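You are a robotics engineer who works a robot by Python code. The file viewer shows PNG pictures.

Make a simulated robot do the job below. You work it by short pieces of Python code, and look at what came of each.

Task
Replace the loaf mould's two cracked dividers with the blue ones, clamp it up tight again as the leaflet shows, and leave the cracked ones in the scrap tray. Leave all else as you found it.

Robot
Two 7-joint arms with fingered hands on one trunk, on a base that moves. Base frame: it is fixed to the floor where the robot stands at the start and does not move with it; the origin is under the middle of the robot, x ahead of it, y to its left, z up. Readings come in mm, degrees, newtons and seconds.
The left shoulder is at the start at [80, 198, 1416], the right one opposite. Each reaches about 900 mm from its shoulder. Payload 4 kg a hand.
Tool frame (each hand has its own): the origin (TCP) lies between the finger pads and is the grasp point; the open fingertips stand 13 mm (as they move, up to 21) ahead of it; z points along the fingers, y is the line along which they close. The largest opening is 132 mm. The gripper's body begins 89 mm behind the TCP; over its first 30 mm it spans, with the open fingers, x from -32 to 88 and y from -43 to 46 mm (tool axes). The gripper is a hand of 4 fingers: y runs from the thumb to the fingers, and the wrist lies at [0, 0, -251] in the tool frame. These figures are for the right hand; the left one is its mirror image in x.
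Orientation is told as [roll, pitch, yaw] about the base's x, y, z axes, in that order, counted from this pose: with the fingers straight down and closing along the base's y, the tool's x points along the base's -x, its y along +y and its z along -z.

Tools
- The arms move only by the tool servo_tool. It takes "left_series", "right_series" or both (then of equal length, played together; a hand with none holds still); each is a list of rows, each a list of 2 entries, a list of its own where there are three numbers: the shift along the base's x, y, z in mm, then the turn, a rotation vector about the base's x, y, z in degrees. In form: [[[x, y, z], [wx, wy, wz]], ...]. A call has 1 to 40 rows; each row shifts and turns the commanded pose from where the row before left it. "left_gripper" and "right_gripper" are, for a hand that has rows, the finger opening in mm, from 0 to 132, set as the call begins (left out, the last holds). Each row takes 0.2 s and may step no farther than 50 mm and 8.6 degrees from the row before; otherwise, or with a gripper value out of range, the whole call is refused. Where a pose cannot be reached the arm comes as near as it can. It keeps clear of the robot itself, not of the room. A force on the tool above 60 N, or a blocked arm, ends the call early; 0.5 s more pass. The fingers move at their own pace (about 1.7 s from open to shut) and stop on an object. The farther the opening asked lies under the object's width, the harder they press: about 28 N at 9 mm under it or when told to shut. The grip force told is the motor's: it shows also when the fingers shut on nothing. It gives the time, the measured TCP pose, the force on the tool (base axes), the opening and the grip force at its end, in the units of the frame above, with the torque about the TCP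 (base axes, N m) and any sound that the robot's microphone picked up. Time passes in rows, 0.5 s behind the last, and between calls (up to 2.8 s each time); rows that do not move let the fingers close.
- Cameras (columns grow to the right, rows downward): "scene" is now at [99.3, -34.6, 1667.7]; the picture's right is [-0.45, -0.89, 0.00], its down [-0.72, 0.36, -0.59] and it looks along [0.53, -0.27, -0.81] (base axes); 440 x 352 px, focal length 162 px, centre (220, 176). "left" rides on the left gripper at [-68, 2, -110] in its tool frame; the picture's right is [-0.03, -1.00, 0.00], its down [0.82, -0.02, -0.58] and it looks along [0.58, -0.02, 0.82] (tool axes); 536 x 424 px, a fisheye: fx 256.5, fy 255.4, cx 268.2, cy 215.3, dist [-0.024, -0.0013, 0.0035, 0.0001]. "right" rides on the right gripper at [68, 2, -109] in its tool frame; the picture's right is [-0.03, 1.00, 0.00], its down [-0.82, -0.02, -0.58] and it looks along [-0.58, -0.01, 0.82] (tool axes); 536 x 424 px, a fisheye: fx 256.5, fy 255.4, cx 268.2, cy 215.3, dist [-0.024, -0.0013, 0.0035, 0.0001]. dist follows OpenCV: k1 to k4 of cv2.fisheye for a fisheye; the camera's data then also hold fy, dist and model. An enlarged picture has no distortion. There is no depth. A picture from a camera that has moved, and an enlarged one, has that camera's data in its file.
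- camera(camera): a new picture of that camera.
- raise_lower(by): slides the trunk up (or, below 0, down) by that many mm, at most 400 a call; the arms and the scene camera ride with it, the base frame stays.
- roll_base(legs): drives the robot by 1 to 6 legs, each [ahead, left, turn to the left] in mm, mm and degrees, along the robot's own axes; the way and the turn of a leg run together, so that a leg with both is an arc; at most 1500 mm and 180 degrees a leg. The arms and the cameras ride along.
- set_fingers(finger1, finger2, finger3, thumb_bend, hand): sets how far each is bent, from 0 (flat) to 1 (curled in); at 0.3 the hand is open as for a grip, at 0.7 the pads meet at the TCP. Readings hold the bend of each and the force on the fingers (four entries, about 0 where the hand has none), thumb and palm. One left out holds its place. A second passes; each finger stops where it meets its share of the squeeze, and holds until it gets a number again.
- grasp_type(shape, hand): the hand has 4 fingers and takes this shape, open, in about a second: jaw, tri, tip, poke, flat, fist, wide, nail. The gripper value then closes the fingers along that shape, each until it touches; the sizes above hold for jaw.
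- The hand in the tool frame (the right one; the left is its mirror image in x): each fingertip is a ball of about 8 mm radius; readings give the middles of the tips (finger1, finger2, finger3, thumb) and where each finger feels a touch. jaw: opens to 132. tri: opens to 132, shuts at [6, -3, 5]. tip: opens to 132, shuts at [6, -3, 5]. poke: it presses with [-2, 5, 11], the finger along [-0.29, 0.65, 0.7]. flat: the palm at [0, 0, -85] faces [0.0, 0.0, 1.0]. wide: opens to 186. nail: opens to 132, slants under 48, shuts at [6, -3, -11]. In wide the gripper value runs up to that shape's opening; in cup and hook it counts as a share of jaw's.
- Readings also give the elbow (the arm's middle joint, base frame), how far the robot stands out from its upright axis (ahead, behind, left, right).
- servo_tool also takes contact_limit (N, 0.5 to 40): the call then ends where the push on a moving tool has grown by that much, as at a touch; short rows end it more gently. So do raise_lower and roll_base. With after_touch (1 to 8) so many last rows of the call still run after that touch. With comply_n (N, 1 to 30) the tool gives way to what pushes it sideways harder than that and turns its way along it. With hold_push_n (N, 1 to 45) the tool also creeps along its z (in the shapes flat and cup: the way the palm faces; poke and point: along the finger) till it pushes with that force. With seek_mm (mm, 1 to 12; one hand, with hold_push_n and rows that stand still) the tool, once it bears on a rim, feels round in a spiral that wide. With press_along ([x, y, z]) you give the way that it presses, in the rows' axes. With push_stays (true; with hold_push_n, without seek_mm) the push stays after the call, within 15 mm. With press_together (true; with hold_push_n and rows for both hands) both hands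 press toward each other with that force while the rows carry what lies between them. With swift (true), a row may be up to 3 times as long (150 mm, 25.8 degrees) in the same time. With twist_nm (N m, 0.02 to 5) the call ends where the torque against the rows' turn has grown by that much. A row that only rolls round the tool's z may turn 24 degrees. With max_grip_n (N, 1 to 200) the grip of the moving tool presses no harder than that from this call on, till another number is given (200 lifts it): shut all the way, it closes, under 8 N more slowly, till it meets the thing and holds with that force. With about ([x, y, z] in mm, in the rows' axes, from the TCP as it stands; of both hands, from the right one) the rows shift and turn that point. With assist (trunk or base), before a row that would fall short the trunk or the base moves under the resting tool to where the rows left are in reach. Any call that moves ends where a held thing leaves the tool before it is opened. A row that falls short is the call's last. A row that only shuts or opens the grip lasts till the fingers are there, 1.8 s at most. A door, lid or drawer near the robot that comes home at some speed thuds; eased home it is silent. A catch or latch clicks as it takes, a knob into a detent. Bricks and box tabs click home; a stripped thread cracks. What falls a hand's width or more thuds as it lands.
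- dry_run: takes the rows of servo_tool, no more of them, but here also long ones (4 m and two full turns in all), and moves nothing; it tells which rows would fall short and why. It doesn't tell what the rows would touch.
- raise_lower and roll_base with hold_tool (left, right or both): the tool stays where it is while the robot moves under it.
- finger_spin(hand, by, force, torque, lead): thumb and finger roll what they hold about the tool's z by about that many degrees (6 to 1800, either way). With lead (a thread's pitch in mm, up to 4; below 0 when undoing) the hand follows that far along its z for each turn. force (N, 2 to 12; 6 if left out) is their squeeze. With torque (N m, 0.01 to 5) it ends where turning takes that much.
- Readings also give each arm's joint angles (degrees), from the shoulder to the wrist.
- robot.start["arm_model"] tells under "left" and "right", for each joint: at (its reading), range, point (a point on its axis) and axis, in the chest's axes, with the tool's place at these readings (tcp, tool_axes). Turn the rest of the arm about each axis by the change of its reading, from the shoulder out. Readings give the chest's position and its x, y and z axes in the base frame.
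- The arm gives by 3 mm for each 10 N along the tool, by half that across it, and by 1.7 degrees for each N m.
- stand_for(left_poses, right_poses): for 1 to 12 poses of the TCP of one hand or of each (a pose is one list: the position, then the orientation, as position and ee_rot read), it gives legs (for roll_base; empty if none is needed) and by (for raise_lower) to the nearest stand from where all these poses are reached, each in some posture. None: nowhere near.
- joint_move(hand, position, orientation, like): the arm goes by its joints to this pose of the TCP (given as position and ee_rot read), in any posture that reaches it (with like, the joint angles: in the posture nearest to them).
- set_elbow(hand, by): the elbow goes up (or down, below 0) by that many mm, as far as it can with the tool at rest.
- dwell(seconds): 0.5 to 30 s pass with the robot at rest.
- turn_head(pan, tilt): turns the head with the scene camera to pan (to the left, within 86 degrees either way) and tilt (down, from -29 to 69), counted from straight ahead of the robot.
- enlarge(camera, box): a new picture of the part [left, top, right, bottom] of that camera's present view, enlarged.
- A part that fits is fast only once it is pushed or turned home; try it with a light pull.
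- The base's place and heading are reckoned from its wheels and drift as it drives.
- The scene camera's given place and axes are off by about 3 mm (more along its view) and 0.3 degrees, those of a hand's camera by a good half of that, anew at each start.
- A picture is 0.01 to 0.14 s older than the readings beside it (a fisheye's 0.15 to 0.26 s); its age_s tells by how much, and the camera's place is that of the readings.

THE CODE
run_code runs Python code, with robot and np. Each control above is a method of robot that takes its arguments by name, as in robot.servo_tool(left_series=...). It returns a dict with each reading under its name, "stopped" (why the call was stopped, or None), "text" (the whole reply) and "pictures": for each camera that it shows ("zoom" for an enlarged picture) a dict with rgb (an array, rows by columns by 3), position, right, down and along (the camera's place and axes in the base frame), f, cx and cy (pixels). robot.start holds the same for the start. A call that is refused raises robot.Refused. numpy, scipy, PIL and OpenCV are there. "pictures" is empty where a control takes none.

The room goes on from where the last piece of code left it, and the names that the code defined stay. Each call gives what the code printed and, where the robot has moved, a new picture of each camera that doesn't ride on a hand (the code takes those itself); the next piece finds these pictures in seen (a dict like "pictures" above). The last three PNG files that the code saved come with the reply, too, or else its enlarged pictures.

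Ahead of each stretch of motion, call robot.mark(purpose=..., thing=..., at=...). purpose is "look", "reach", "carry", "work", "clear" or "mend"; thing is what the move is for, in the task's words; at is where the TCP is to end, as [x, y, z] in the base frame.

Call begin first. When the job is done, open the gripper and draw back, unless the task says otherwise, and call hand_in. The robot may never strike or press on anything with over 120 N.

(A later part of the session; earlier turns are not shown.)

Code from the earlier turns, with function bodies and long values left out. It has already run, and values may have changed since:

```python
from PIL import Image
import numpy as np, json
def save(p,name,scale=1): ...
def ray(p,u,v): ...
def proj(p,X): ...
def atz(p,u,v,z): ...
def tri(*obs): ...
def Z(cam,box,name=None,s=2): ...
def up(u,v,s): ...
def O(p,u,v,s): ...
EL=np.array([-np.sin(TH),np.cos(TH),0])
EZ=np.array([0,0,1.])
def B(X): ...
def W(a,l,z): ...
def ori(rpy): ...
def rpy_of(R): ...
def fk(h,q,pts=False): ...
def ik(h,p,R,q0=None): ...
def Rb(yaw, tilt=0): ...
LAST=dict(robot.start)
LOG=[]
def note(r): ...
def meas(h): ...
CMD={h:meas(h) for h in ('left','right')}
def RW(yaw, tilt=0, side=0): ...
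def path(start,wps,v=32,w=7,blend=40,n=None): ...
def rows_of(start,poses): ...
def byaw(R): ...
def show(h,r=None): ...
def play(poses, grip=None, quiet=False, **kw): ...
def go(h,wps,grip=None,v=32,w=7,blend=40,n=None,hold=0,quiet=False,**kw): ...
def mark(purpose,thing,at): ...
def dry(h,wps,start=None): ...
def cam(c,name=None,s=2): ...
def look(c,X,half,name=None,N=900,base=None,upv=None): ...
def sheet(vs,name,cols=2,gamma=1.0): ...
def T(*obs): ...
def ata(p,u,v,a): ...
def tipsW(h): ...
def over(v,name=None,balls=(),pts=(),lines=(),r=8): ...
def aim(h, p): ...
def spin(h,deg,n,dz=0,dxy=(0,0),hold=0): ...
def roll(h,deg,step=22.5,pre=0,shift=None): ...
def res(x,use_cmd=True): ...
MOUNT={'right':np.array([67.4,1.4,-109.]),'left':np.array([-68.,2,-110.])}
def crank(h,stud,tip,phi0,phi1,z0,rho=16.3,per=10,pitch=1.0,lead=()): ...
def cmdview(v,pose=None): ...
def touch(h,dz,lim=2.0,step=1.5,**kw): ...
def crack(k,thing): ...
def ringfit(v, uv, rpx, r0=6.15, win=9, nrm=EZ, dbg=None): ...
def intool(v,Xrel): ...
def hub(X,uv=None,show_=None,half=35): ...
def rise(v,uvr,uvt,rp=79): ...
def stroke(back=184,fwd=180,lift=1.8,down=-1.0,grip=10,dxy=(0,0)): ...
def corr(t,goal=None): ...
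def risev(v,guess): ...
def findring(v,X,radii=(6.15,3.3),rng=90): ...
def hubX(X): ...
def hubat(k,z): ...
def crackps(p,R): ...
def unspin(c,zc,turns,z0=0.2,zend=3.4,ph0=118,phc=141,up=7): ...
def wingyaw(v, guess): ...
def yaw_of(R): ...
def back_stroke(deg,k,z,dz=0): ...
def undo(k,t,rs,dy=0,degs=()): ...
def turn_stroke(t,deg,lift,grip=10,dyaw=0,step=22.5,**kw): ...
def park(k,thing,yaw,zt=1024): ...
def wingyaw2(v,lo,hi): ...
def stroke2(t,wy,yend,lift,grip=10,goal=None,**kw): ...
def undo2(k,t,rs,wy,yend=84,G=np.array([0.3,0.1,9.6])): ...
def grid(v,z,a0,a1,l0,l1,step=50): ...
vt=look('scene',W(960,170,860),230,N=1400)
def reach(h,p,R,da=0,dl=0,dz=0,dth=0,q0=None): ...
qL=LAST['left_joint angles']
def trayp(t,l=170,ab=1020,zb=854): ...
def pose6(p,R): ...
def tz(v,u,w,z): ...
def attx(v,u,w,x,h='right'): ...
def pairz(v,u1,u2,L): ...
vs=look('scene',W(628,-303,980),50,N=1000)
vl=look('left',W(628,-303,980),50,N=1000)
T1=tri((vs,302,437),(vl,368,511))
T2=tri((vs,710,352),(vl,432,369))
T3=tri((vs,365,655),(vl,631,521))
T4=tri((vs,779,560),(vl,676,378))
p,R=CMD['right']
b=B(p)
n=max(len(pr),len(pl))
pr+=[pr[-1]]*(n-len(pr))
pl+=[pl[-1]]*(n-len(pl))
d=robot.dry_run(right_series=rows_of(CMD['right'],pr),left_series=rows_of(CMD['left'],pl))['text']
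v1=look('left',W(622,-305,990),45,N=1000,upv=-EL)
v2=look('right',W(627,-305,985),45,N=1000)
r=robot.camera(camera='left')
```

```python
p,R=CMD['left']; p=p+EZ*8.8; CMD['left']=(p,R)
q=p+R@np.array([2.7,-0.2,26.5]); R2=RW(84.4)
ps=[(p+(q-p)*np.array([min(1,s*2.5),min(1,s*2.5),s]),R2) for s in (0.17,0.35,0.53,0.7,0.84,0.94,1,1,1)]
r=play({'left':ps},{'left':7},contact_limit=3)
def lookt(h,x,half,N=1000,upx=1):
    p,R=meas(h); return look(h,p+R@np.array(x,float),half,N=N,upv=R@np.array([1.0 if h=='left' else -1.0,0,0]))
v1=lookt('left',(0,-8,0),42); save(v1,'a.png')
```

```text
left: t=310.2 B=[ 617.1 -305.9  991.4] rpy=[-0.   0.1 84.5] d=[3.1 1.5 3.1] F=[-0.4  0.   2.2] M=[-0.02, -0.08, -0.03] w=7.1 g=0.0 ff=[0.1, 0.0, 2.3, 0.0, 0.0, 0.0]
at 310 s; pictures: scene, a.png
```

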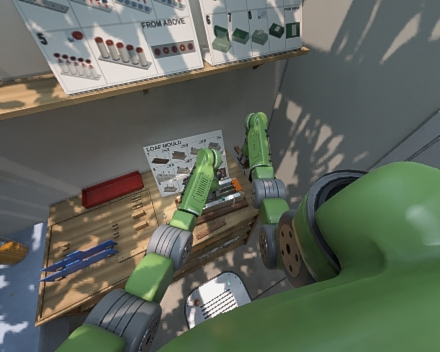

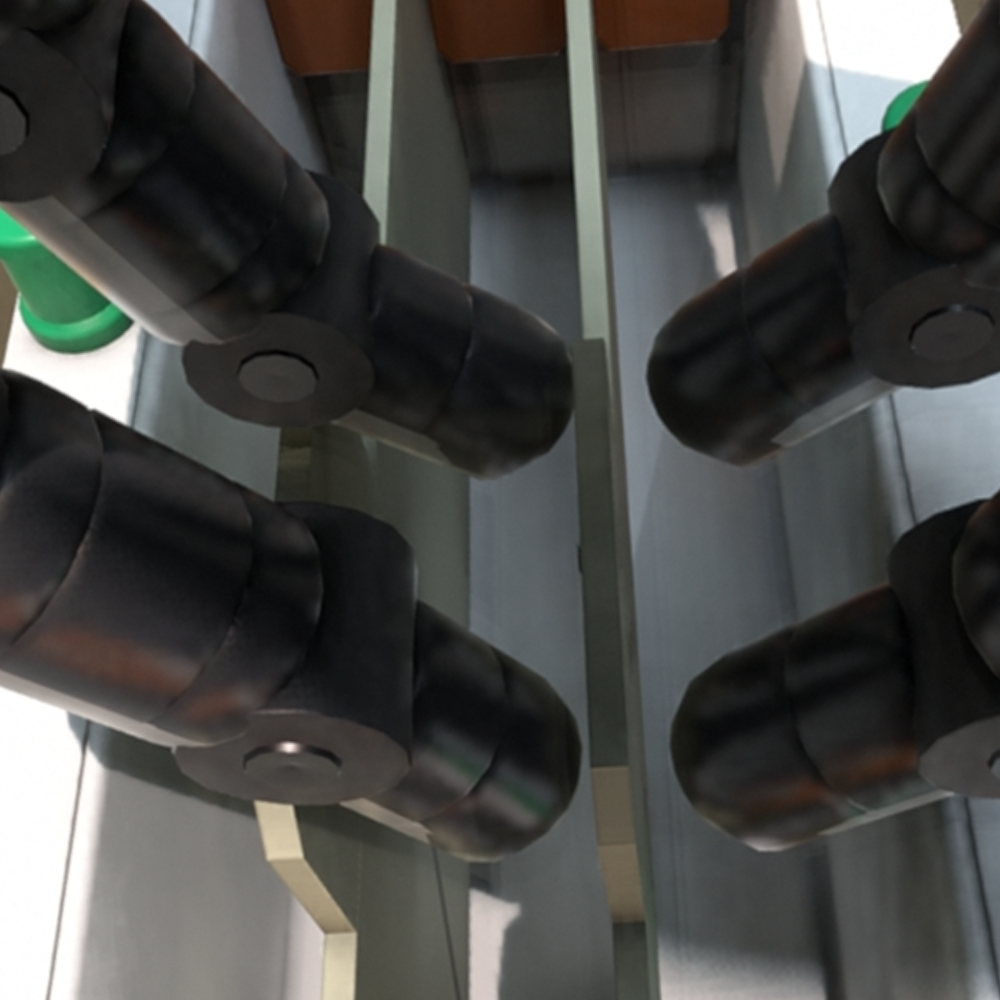

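```python
print(pairz(v1,(611,767),(591,339),42.3), LAST['left_touch'] if 'left_touch' in LAST else None, LAST['left_fingertips'])
for nm,u,w,x in [('b',581,745,-17.5),('b',671,745,-17.5),('b',574,385,18),('b',647,378,18),('kn',293,762,-26.5),('kn',278,378,9)]: print(nm,attx(v1,u,w,x,'left'))
vs=look('scene',W(620,-305,985),45,N=1000); v2=look('right',W(620,-320,975),45,N=1000); sheet([vs,v2],'a.png',2,0.8)
```

```text
(array([-22.1,   0. ,   1.8]), array([20.2, -0.2,  1.8])) [None, None, [17.8, -24.7, 0.6], None] [[-18.3, 11.2, 4.6], [18.5, 11.5, 5.3], [17.5, -10.6, 4.7], [-17.6, -12.2, 4.5]]
b [-17.5  -2.5   8. ]
b [-17.5   5.    8.7]
b [18.  -2.   5.8]
b [18.   4.9  5.4]
kn [-26.5 -21.9 -12. ]
kn [  9.  -26.2  -9.7]
at 310 s; pictures: a.png
```

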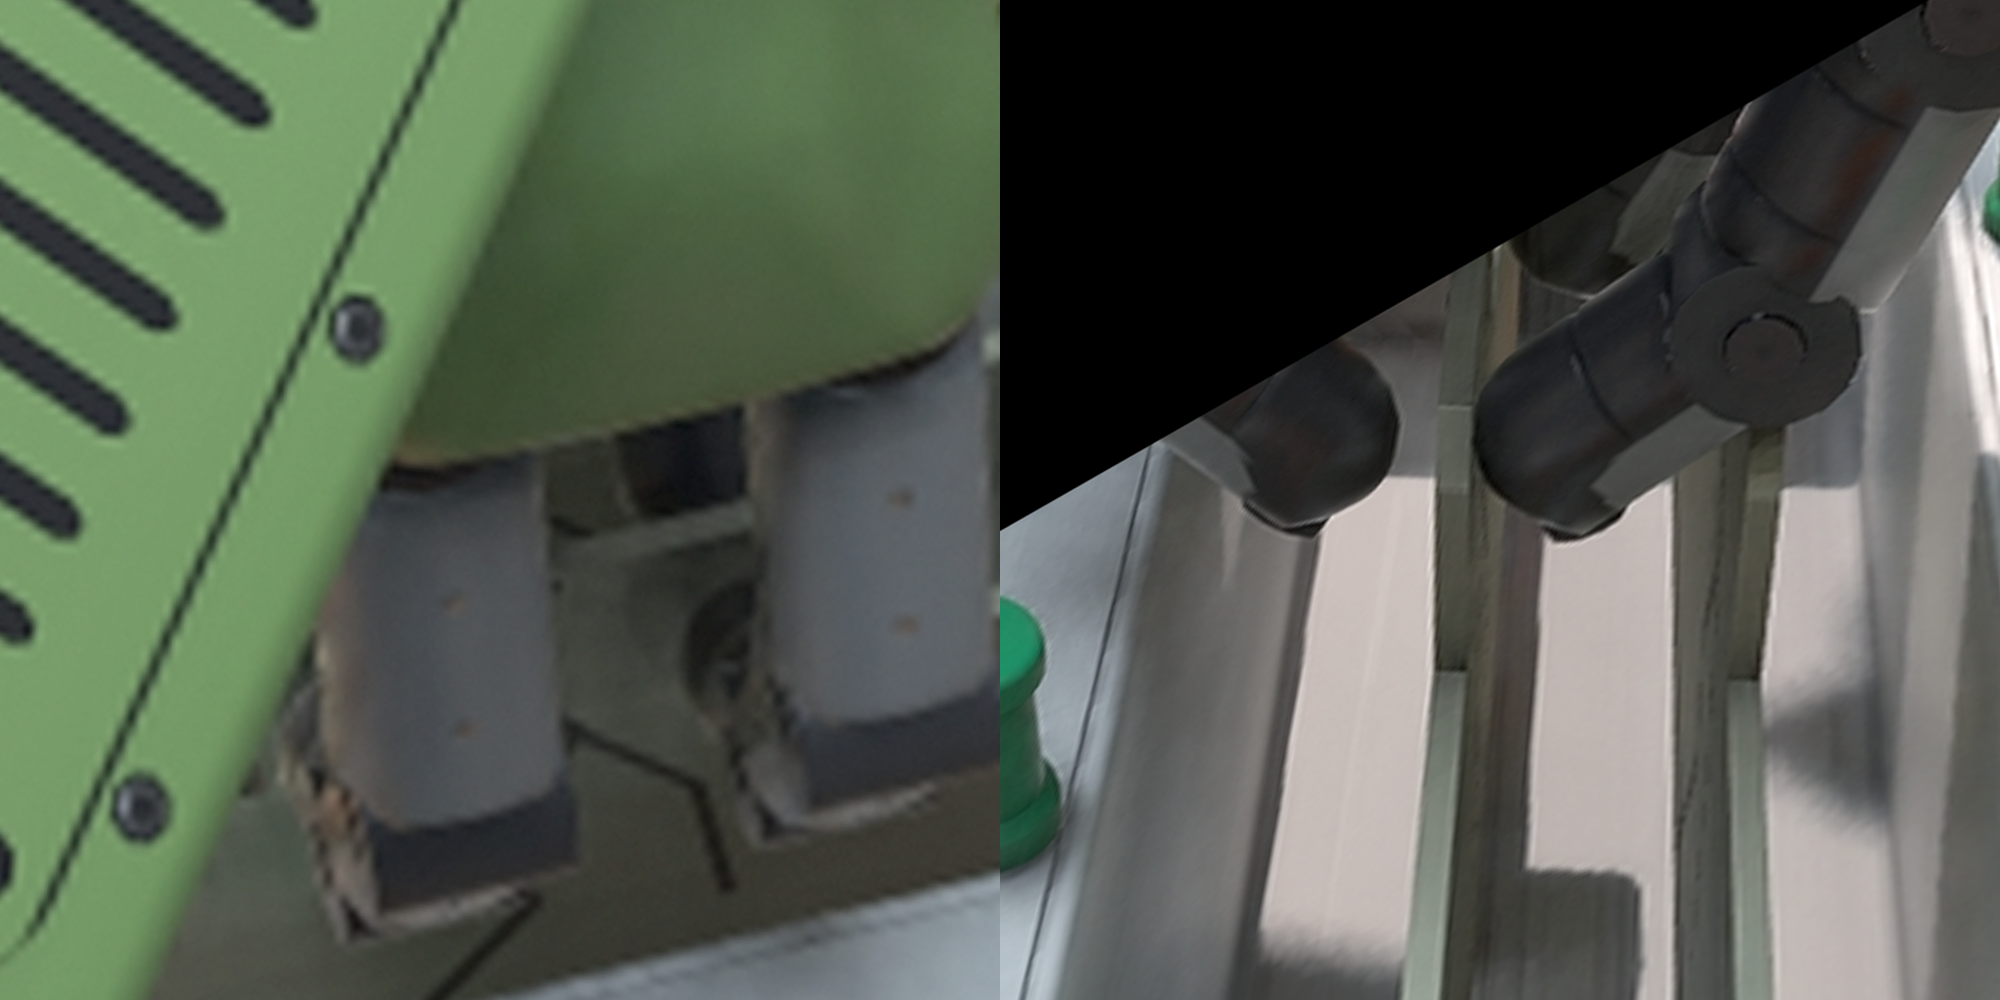

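```python
p,R=CMD['left']; p=p+R@np.array([-0.8,-0.6,0])
r=play({'left':[(p,R)]*4},{'left':0},max_grip_n=24)
mark('carry','cracked divider (near)',trayp(35)[0])
r=play({'left':[(p+EZ*d,R) for d in (2,5,9,13,16,16)]},contact_limit=6)
print(LAST['left_touch'],LAST['left_fingertips'])
v1=lookt('left',(0,-8,0),42); v2=look('right',W(620,-400,975),70,N=1000); sheet([v1,v2],'a.png',2,0.8)
```

```text
left: t=311.6 B=[ 615.8 -305.4  990.5] rpy=[ 0.1  0.  84.5] d=[1.2 1.3 2.2] F=[-0.1 -0.1  0. ] M=[0.02, 0.02, -0.02] w=0.5 g=24.3 ff=[20.8, 21.1, 20.6, 0.0, 21.5, 0.1]
left: t=313.0 B=[ 616.  -305.5 1006.9] rpy=[ 0.1  0.  84.5] d=[1.4 1.2 2.6] F=[ 0.6 -0.1 -0.9] M=[0.02, 0.02, 0.04] w=0.5 g=24.4 ff=[21.1, 20.9, 20.8, 0.0, 21.2, 0.0]
[[-17.7, 1.7, 5.1], [18.1, 1.7, 3.9], [17.9, -1.2, 3.2], [-18.4, -1.3, 4.1]] [[-18.1, 6.9, 4.2], [17.9, 5.9, 4.2], [18.7, -5.5, 4.5], [-18.0, -5.6, 4.5]]
at 313 s; pictures: scene, a.png
```

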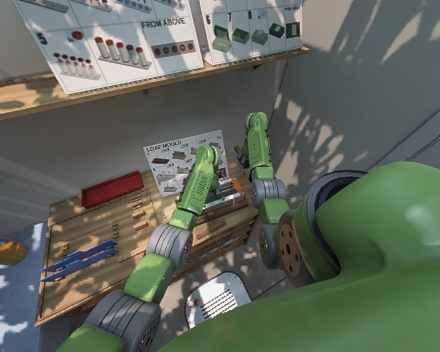

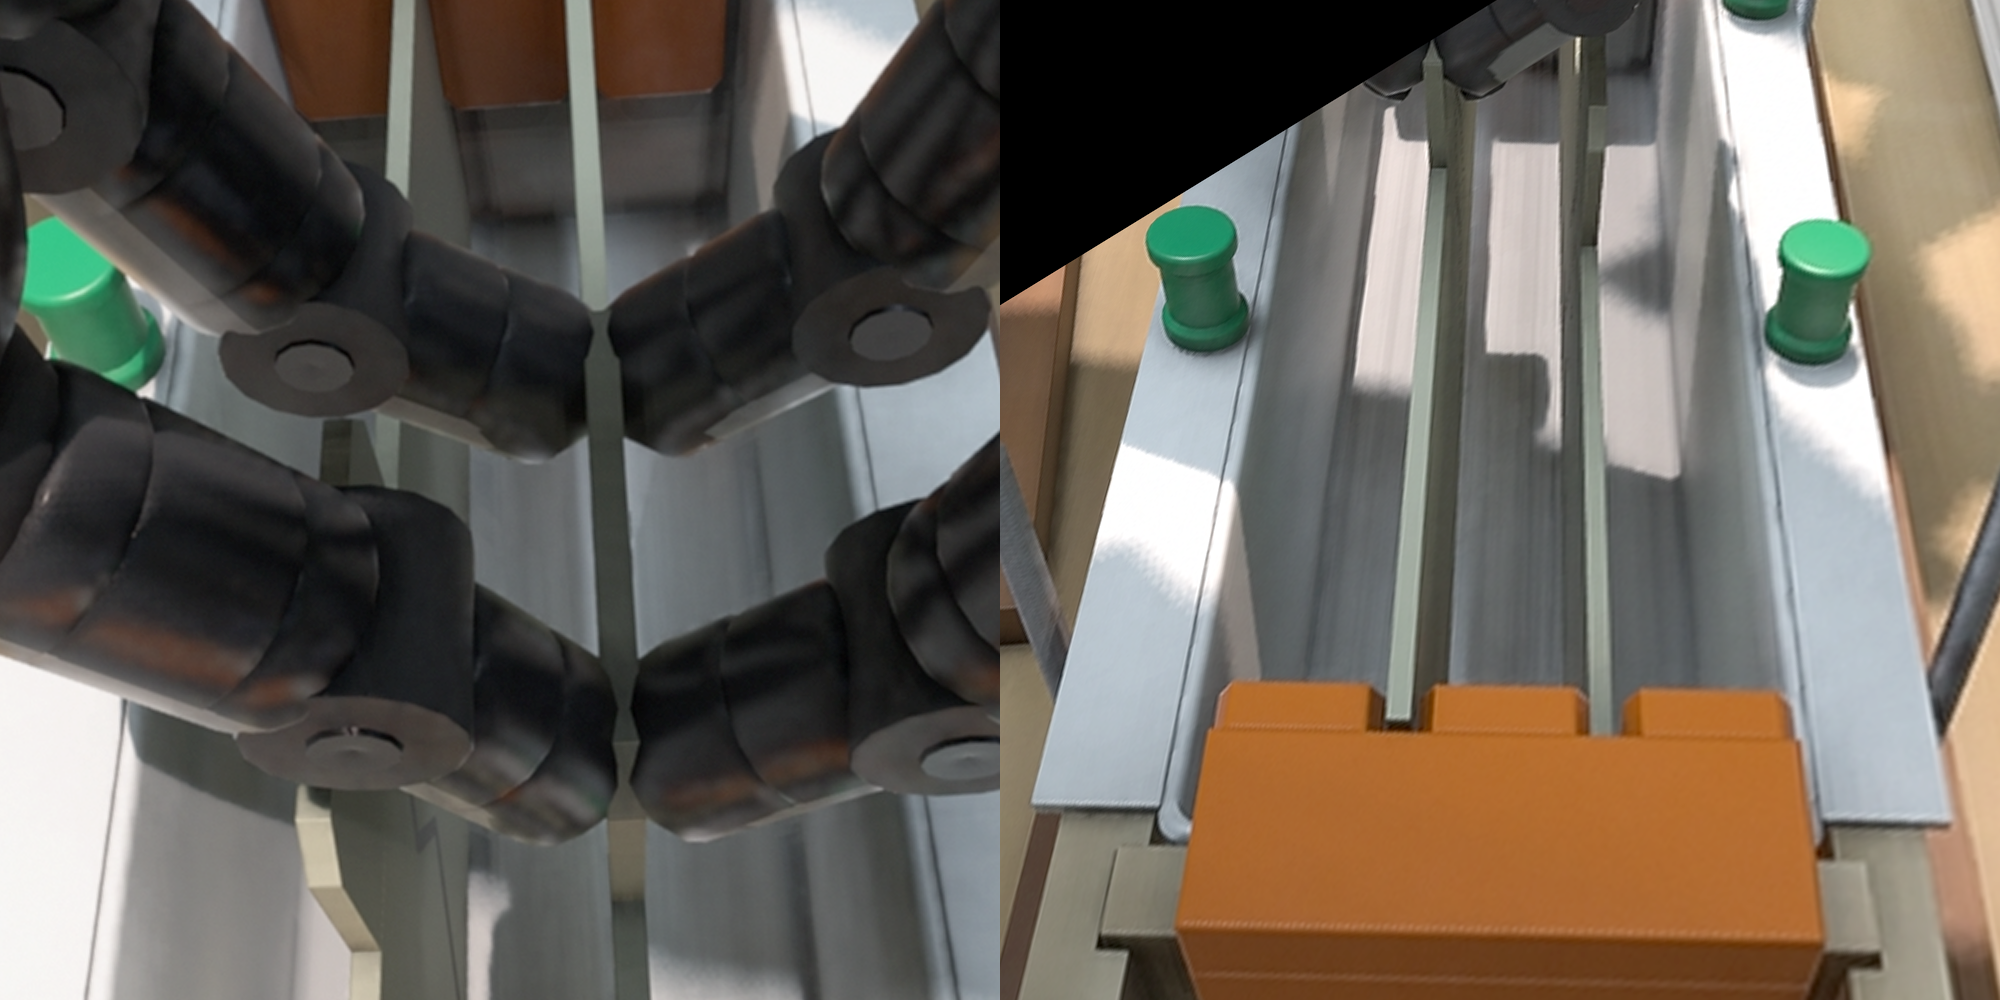

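```python
p,R=CMD['left']; DIV1=(p-EZ*16,R)
r=play({'left':[(p+EZ*d,R) for d in np.linspace(5,50,10)]},contact_limit=4); assert not r['stopped']
HOLD=(W(810,170,1040),RW(90,20))
for dz in (0,-95,-190): print(reach('left',*HOLD,0,0,dz,q0=qL))
p,R=CMD['left']; b=B(p)
ps=path(CMD['left'],[(W(b[0],b[1],1096),R),(W(665,-130,1096),RW(88)),(W(720,90,1085),RW(90,8)),HOLD],v=36,w=5,blend=22); ps+=[ps[-1]]*2
print([np.round(B(x[0])).tolist() for x in ps[:8]])
d=robot.dry_run(left_series=rows_of(CMD['left'],ps))['text']; print(d[:200],len(ps)); assert d.startswith('every')
r=play({'left':ps})
print(LAST['left_touch'])
v1=lookt('left',(0,-8,0),42); vs=look('scene',W(900,170,920),220,N=1000); sheet([v1,vs],'a.png',2,0.8)
```

```text
left: t=315.4 B=[ 615.2 -305.7 1058. ] rpy=[ 0.1  0.  84.7] d=[0.6 0.9 3.7] F=[-0.3  0.4 -1.1] M=[0.03, -0.02, -0.01] w=0.5 g=24.1 ff=[21.1, 20.9, 20.8, 0.1, 21.4, 0.1]
(array([ 10.9,  29.8,  11.7,  72.8, 144.8, 116. , -48.4]), np.float64(0.0008466968289364957))
(array([ 10.9,  23.2,  43.7,  54.2, 138.7, 126.6, -54.1]), np.float64(0.0006552211317787057))
(array([ 10.9,  28.1,  59.9,  38.6, 132.5, 136.1, -60. ]), np.float64(0.000647143750722184))
[[615.0, -307.0, 1068.0], [617.0, -299.0, 1093.0], [626.0, -265.0, 1096.0], [636.0, -231.0, 1096.0], [646.0, -197.0, 1096.0], [656.0, -162.0, 1096.0], [665.0, -128.0, 1096.0], [674.0, -94.0, 1094.0]]
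every row is in reach
left fingertips at the last pose, as now bent (base frame): [[815.0, -148.0, 1036.0], [801.0, -182.0, 1036.0], [811.0, -186.0, 1040.0], [826.0, -153.0, 1040.0]] 20
left: t=320.3 B=[ 811.1  170.7 1041.7] rpy=[-19.8  -0.1  89.8] d=[1.1 0.7 1.7] F=[ 0.1 -0.4  0. ] M=[-0.05, -0.0, -0.01] w=0.5 g=24.7 ff=[21.4, 20.7, 20.4, 0.0, 21.3, 0.1]
[[-17.9, 2.6, 4.0], [18.1, 2.2, 4.3], [17.7, -1.5, 3.6], [-18.1, -0.6, 3.0]]
at 320 s; pictures: scene, a.png
```

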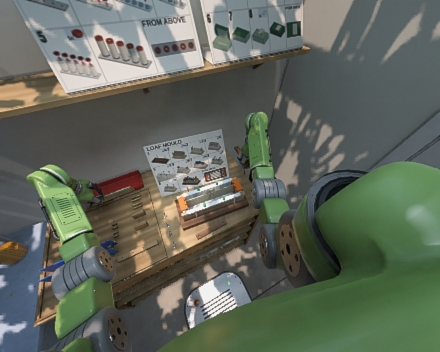

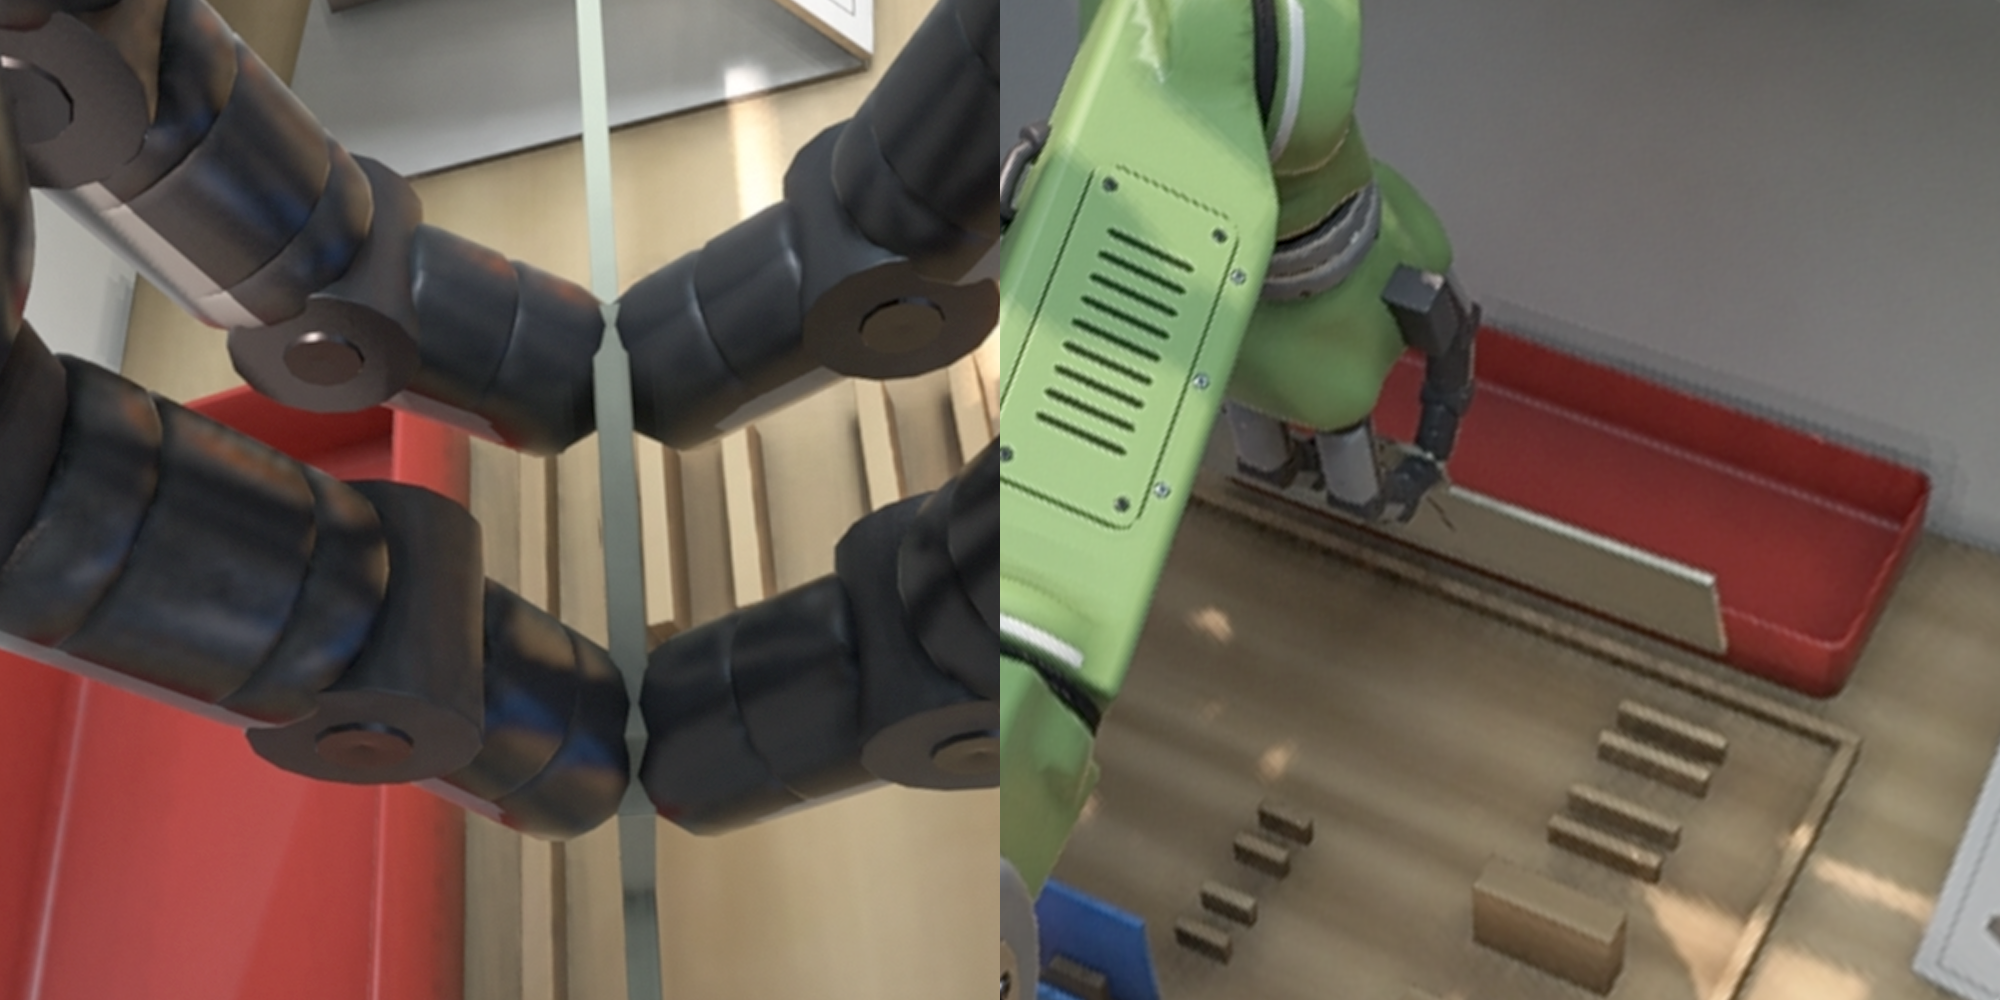

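```python
va=look('left',W(975,60,865),110,N=1000,upv=EZ); vsx=vs
vb0=lookt('right',(-131,0,4),25,N=500); vb1=lookt('right',(5,0,4),25,N=500)
sheet([va,look('scene',W(975,60,865),110,N=1000)],'a.png',2,0.7); sheet([vb0,vb1],'b.png',2,0.8)
VM=look('scene',W(625,-305,975),190,N=1800); save(VM,'c.png')
```

```text
at 320 s; pictures: a.png, b.png, c.png
```

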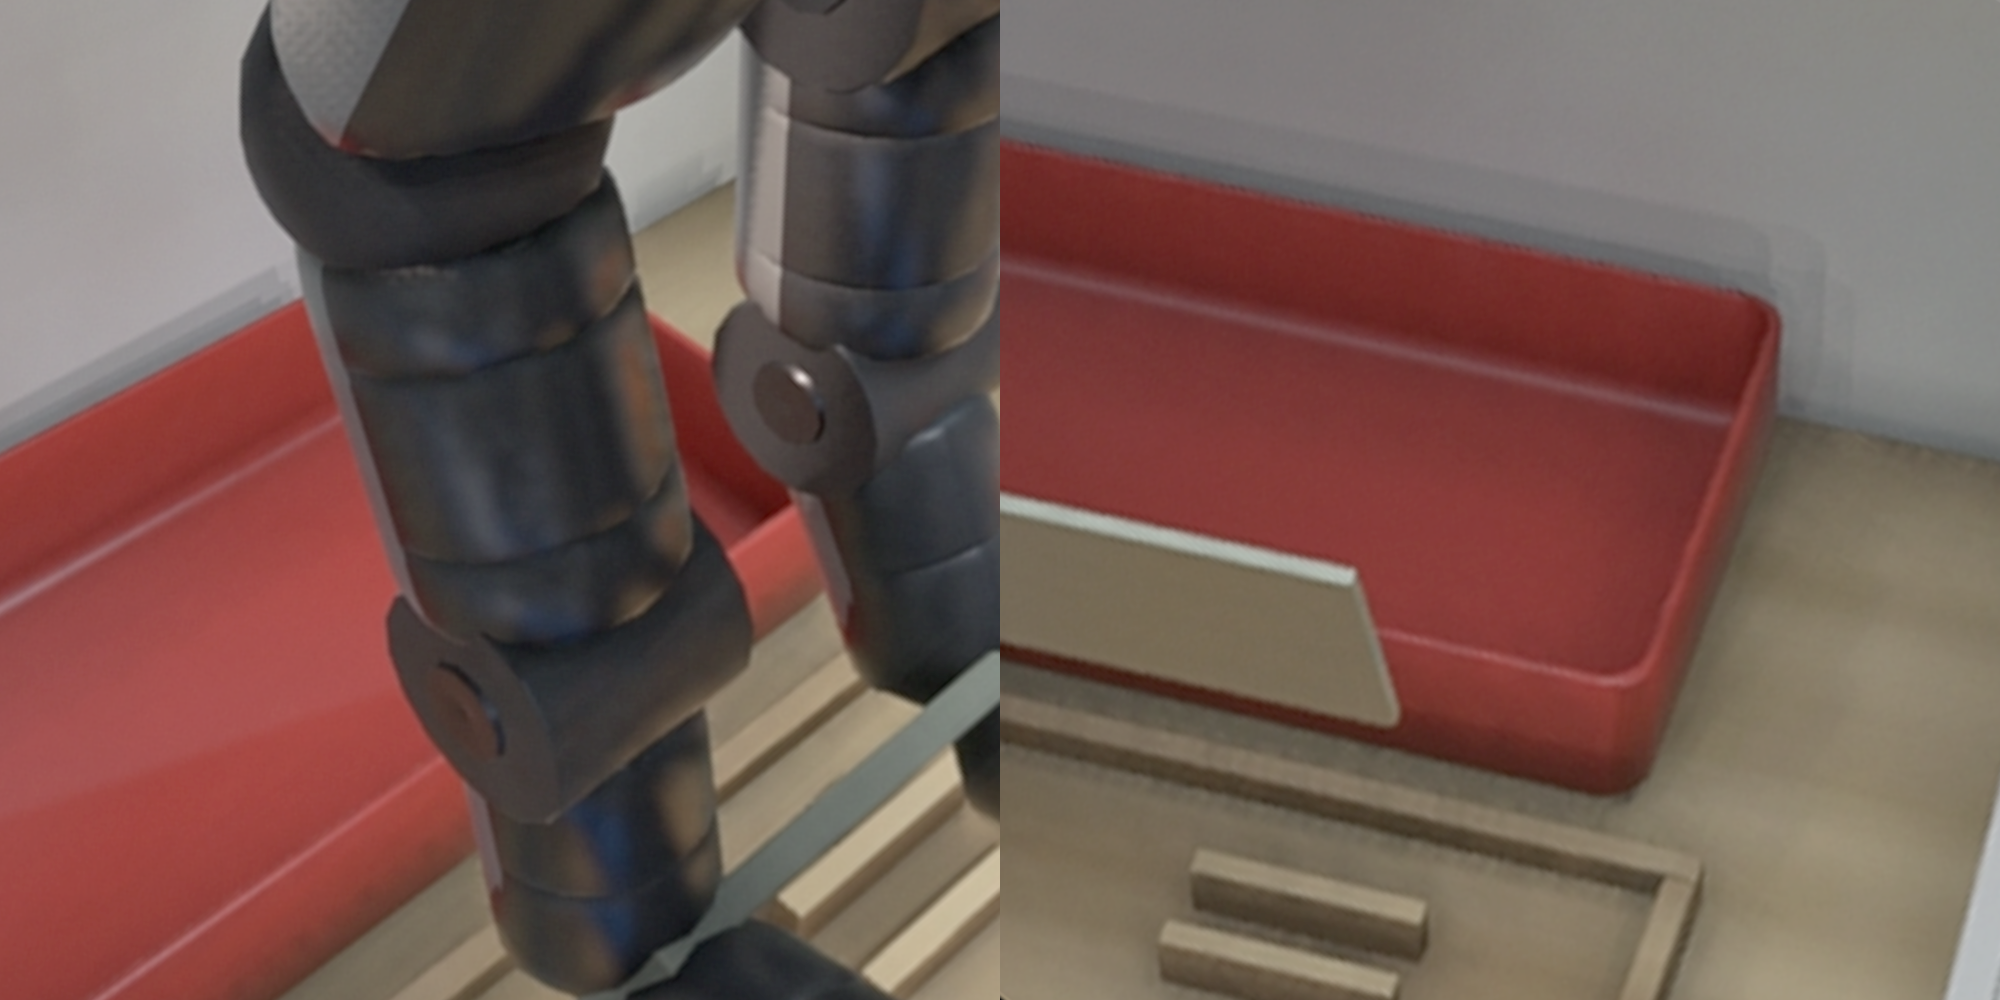

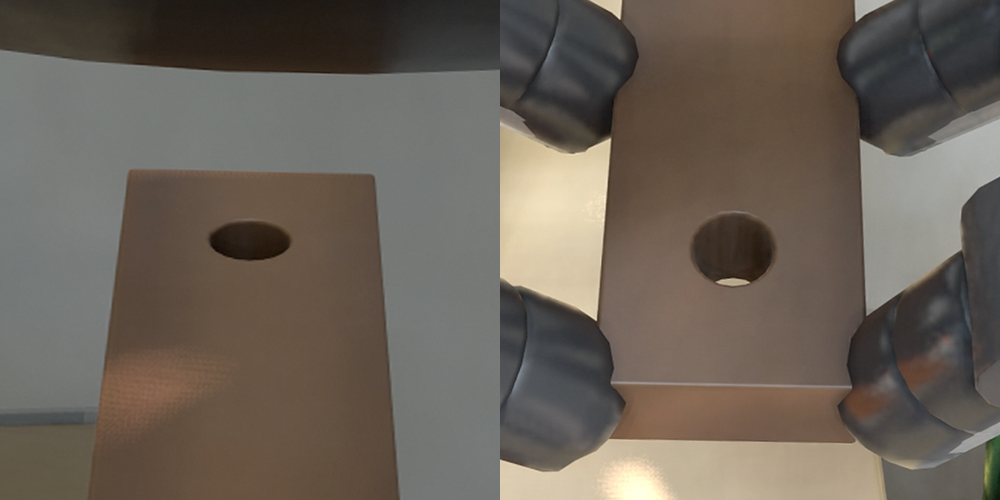

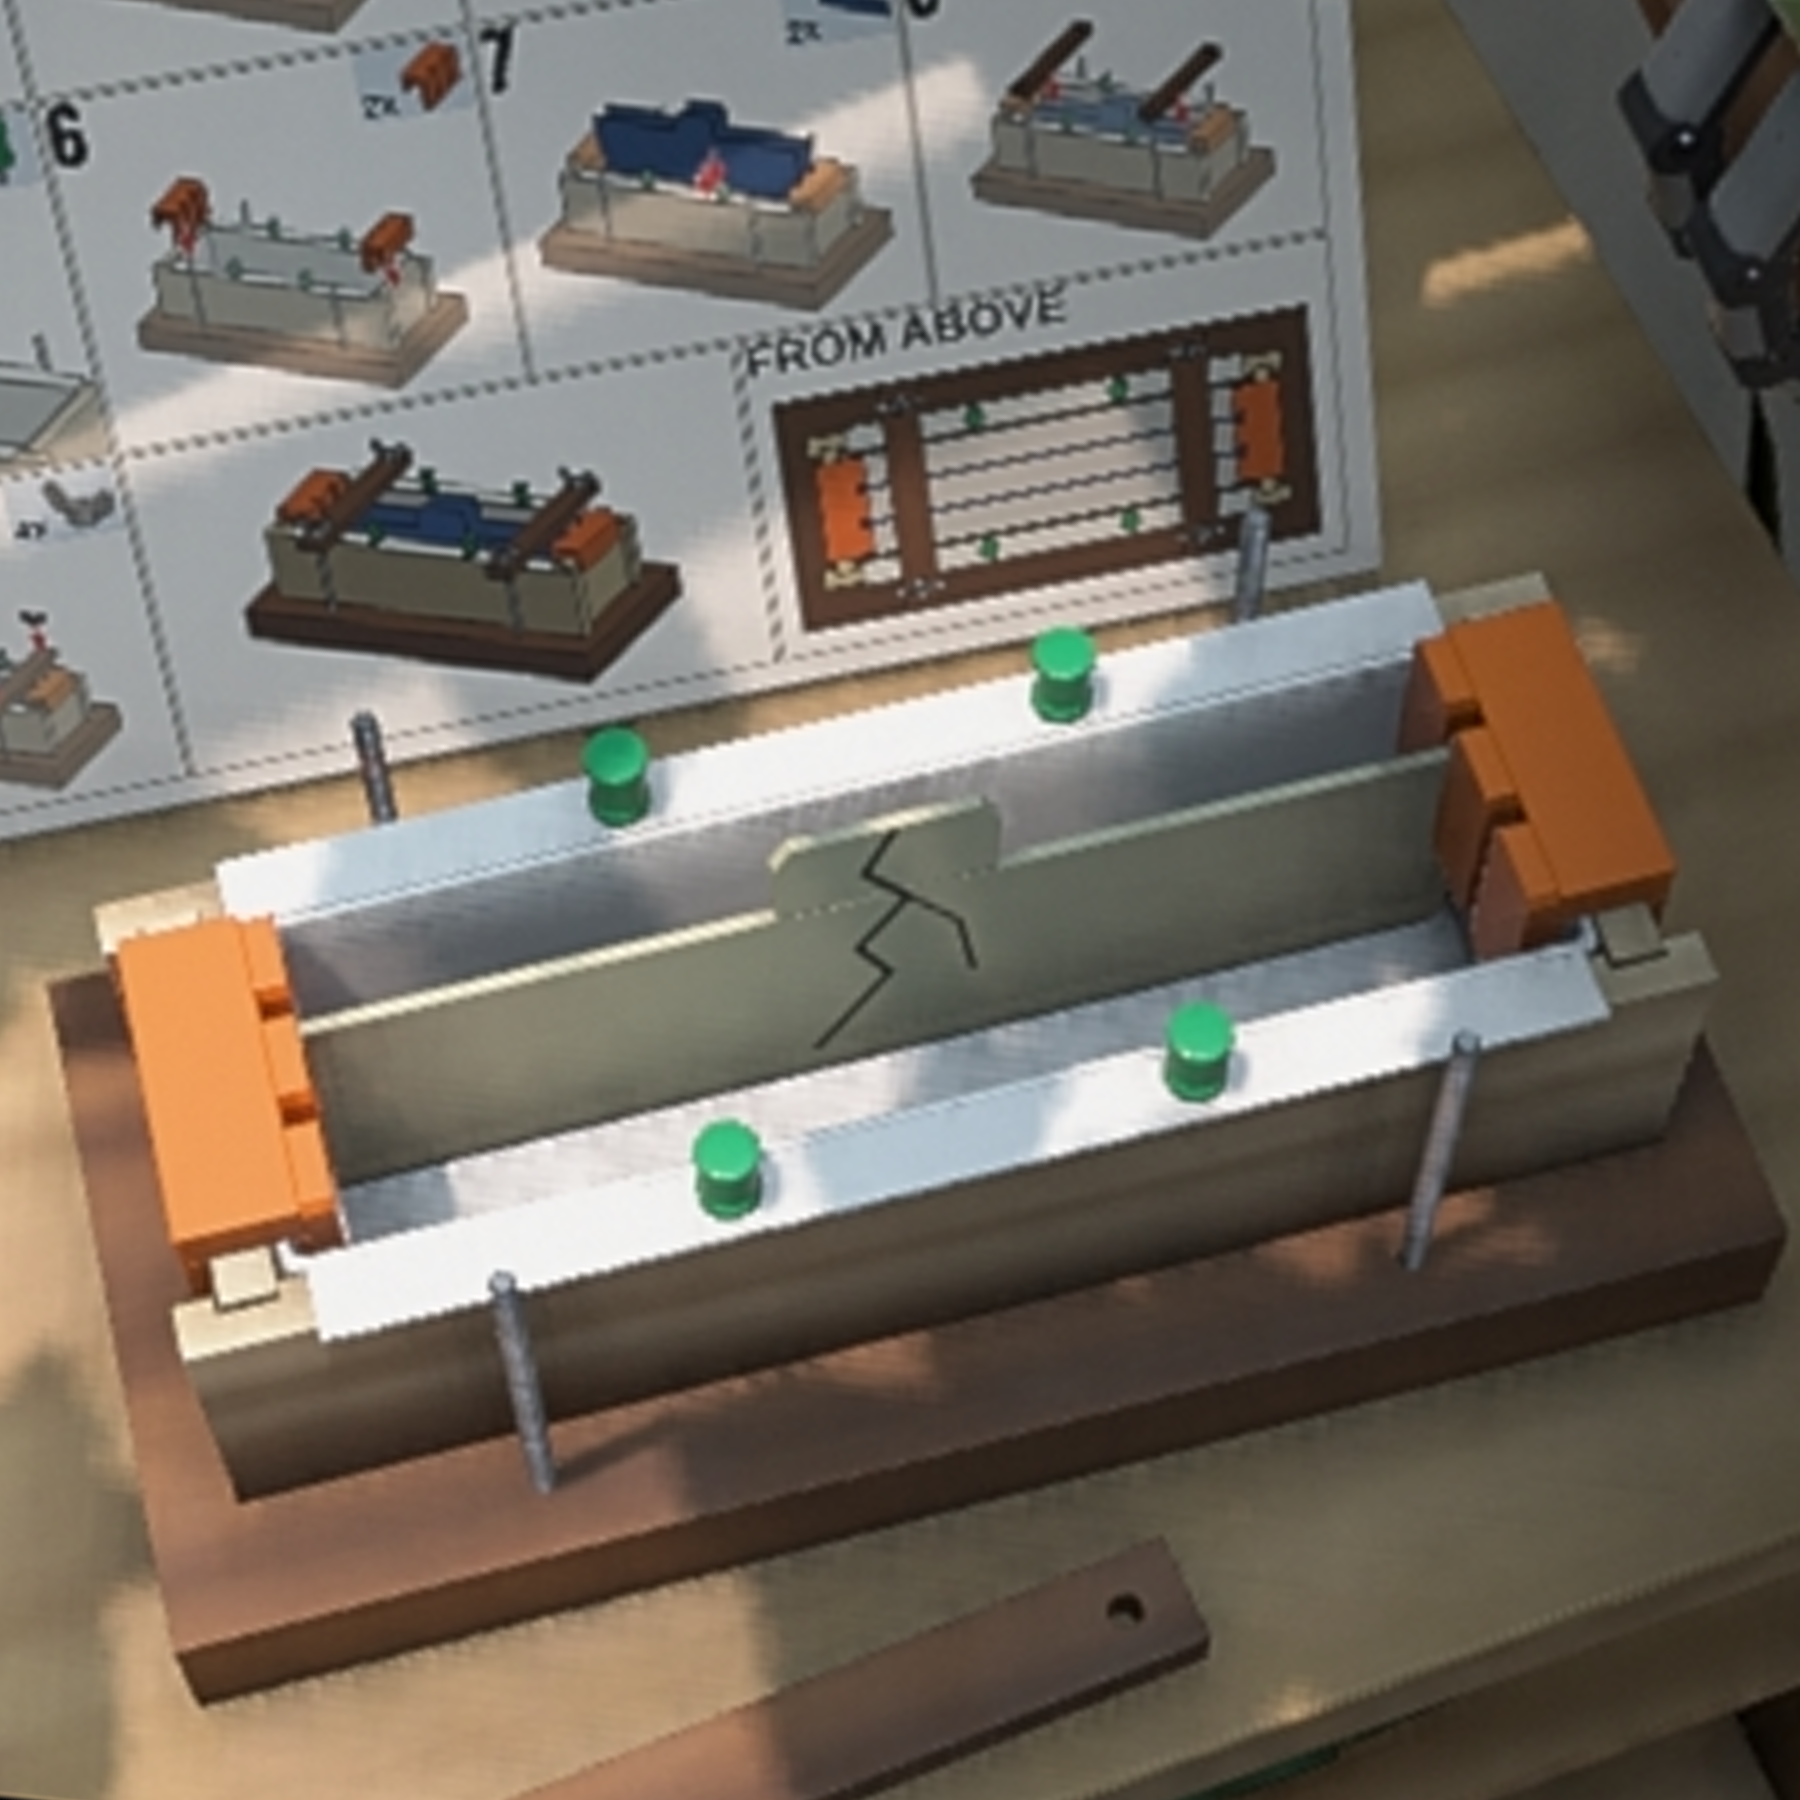

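```python
for nm,u,w,z in [('farfloor',0,612,853),('farfloor',335,417,853),('farrim',0,457,885),('farrim',300,302,885),('nearrim',100,997,885),('nearrim',450,765,885),('nearbot',300,997,851),('nearbot',470,865,851),('rightfloor',690,480,853),('rightfloor',755,525,853),('rightrim',660,318,885)]: print(nm,B(atz(va,u,w,z)))
for nm,u,w,z in [('NL',502,1280,990),('FL',363,718,990),('NR',1466,1040,990),('FR',1257,512,990)]: print(nm,B(atz(VM,u,w,z)))
for nm,u,w,z in [('trayRN',1105,880,885),('trayRF',1232,650,885),('trayLF',385,380,885),('trayLN',218,595,885)]: print(nm,B(atz(vt,u,w,z)))
mark('carry','cracked divider (near)',trayp(35)[0])
r=note(robot.raise_lower(by=-190,hold_tool='both')); LOG.append(r); print(r['stopped']); show('left',r); show('right',r); print(r['left_joint angles'],r['right_joint angles'],r['chest position'],r['right_elbow'])
```

```text
farfloor [1029.8  155.6  853. ]
farfloor [1030.6   63.7  853. ]
farrim [1038.8  142.9  885. ]
farrim [1038.    65.4  885. ]
nearrim [919.6 194.3 885. ]
nearrim [916.9 123.  885. ]
nearbot [914.9 161.3 851. ]
nearbot [915.5 120.1 851. ]
rightfloor [959.2  15.  853. ]
rightfloor [939.4  14.3 853. ]
rightrim [979.4   7.6 885. ]
NL [ 563.5 -198.8  990. ]
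FL [ 698.8 -211.   990. ]
NR [ 545.5 -397.5  990. ]
FR [ 681.4 -410.1  990. ]
trayRN [919.3  16.7 885. ]
trayRF [1029.    12.4  885. ]
trayLF [1034.2  324.   885. ]
trayLN [916.5 323.7 885. ]
None
left: t=323.2 B=[ 812.2  169.3 1042.5] rpy=[-19.8  -0.1  89.8] d=[ 2.2 -0.7  2.5] F=[-0.2 -1.  -0.1] M=[0.02, 0.01, -0.01] w=0.5 g=23.5 ff=[21.4, 20.6, 20.6, 0.0, 21.2, 0.1]
right: t=323.2 B=[ 678.8 -549.3 1027.7] rpy=[ 0.1  0.2 -4.9] d=[-1.2  2.7  2.7] F=[-0.7  0.  -0.7] M=[-0.03, 0.05, -0.01] w=20.9 g=19.8 ff=[18.8, 18.2, 17.0, 0.1, 20.3, 0.1]
[11.3, 19.3, 42.8, 51.5, 145.4, 115.2, -48.5] [25.9, 15.5, 53.1, 42.0, 123.7, 143.2, 12.3] [79.1, -170.6, 1397.8] [208.2, -546.9, 1208.2]
at 323 s; pictures: scene
```

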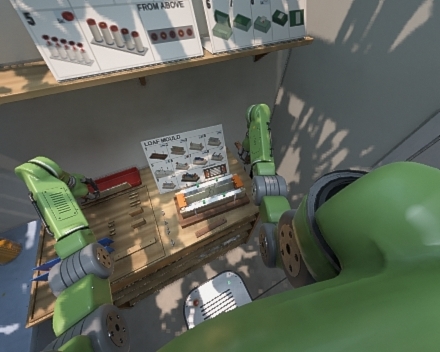

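```python
print(LOG[-1]['text'])
print(dry('left',[(W(900,170,1010),RW(90,30)),trayp(35)]))
```

```text
clock: 323.2
left_position: [812.4, -168.6, 1042.5]
left_ee_rot: [-19.8, -0.1, 66.3]
left_ft_force: [-0.6, -0.8, -0.1]
left_moment: [0.02, 0.0, -0.01]
left_width: 0.5
left_grasp_force: 23.5
left_shape: jaw
left_bend: [0.71, 0.71, 0.71, 0.71]
left_finger forces: [21.4, 20.6, 20.6, 0.0, 21.2, 0.1]
left_fingertips: [[-18.1, 6.9, 4.2], [17.9, 5.9, 4.2], [18.7, -5.5, 4.5], [-18.0, -5.6, 4.5]]
left_touch: [[-18.2, 1.9, 4.3], [18.0, 2.2, 3.7], [17.4, -1.8, 3.9], [-18.4, -1.1, 3.8]]
left_joint angles: [11.3, 19.3, 42.8, 51.5, 145.4, 115.2, -48.5]
left_elbow: [442.8, -69.6, 1189.6]
right_position: [403.5, -774.4, 1027.7]
right_ee_rot: [0.1, 0.2, -28.4]
right_ft_force: [-0.6, 0.3, -0.7]
right_moment: [-0.01, 0.06, -0.01]
right_width: 20.9
right_grasp_force: 19.8
right_shape: wide
right_bend: [0.64, 0.64, 0.65, 0.64]
right_finger forces: [18.8, 18.2, 17.0, 0.1, 20.3, 0.1]
right_fingertips: [[17.3, 18.7, 5.2], [-18.8, 18.0, 3.7], [-17.1, -16.9, 4.2], [18.1, -17.2, 5.3]]
right_touch: [[18.4, 13.6, 5.2], [-17.6, 12.9, 3.8], [-18.4, -13.5, 3.9], [18.3, -11.9, 4.8]]
right_joint angles: [25.9, 15.5, 53.1, 42.0, 123.7, 143.2, 12.3]
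right_elbow: [208.2, -546.9, 1208.2]
right hand out of reach, approached as far as the arm can: row 1
trunk travel left (down, up): [-807.0, 33.0]
robot x, y, heading: [75.5, -171.3, -24.2]
stands out: [711.0, 275.0, 392.0, 482.0]
chest position: [79.1, -170.6, 1397.8]
chest axes: [[0.9148, -0.4039, -0.0031], [0.404, 0.9148, 0.0004], [0.0027, -0.0016, 1.0]]
head pan, tilt: [-26.7, 53.6]
stops so far: 2
left hand would fall short: row 2 (row 2: joint 5 at its end (1 is at the shoulder); short by 72.0 mm and 4.0 degrees; the last pose is in reach with the trunk moved by -100.0 mm; with assist the robot looks for a place from which the rows are in reach)
at 323 s; pictures: scene
```

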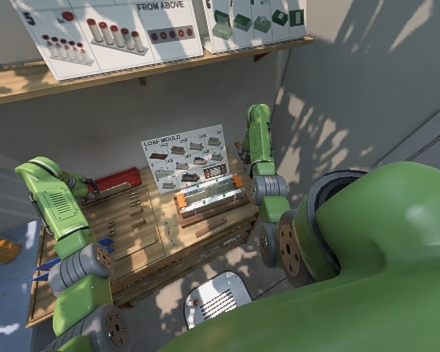

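```python
r=note(robot.raise_lower(by=-130,hold_tool='both')); LOG.append(r); print(r['stopped']); show('left',r); show('right',r); print(r['left_joint angles'],r['right_joint angles'],r['chest position'],r['right_elbow'])
print([l for l in r['text'].split('\n') if 'reach' in l or 'trunk' in l])
print(dry('left',[(W(900,170,1010),RW(90,30)),trayp(35)]))
```

```text
None
left: t=325.7 B=[ 811.7  169.4 1044.6] rpy=[-19.8  -0.1  89.8] d=[ 1.7 -0.6  4.6] F=[-0.2 -0.1 -1.5] M=[-0.02, 0.02, 0.0] w=0.5 g=23.9 ff=[21.3, 20.7, 20.5, 0.0, 21.3, 0.1]
right: t=325.7 B=[ 678.1 -549.1 1029.5] rpy=[-0.   0.1 -4.9] d=[-1.9  2.9  4.5] F=[ 0.4 -0.6 -1.1] M=[0.03, 0.03, 0.03] w=20.9 g=20.1 ff=[18.9, 18.2, 16.9, 0.1, 20.3, 0.1]
[11.3, 21.3, 42.2, 54.1, 142.1, 121.3, -51.6] [25.9, 16.3, 56.2, 40.9, 118.9, 149.2, 7.5] [79.5, -172.1, 1372.1] [211.9, -547.0, 1195.0]
['right hand out of reach, approached as far as the arm can: row 1', 'trunk travel left (down, up): [-781.0, 59.0]']
left hand would fall short: row 2 (row 2: joint 5 at its end (1 is at the shoulder); short by 58.0 mm and 3.0 degrees; the last pose is in reach with the trunk moved by -100.0 mm; with assist the robot looks for a place from which the rows are in reach)
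at 326 s; pictures: scene
```

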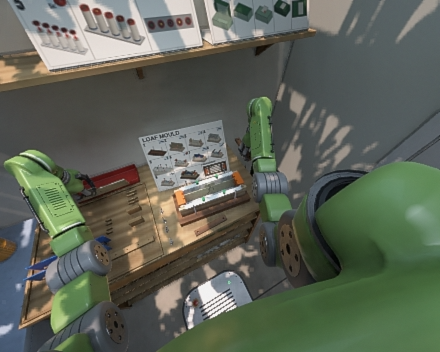

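```python
for h in ('left','right'): CMD[h]=(CMD[h][0]+EZ*3.2,CMD[h][1])
p,R=meas('left')
vs=look('scene',p+R@np.array([70,0,50.]),110,N=1000)
out=[[p+R@np.array(x,float) for x in [(-140,0,89.5),(139,0,89.5),(139,0,21.5),(25,0,21.5),(25,0,1.5),(-26,0,1.5)]]]
Image.fromarray(np.asarray(over(vs,lines=out))).save('a.png')
hov=(trayp(35,169)[0]+W(-4,0,128),RW(90,35)); print(B(hov[0]))
print(dry('left',[(W(900,169,1060),RW(90,30)),hov])); print(dry('right',[(CMD['right'][0]+EZ*115,CMD['right'][1])])); print(dry('right',[(CMD['right'][0]+EZ*80,CMD['right'][1])]))
```

```text
[ 966.7  169.  1052.4]
every row is in reach
every row is in reach
every row is in reach
at 326 s; pictures: scene, a.png
```

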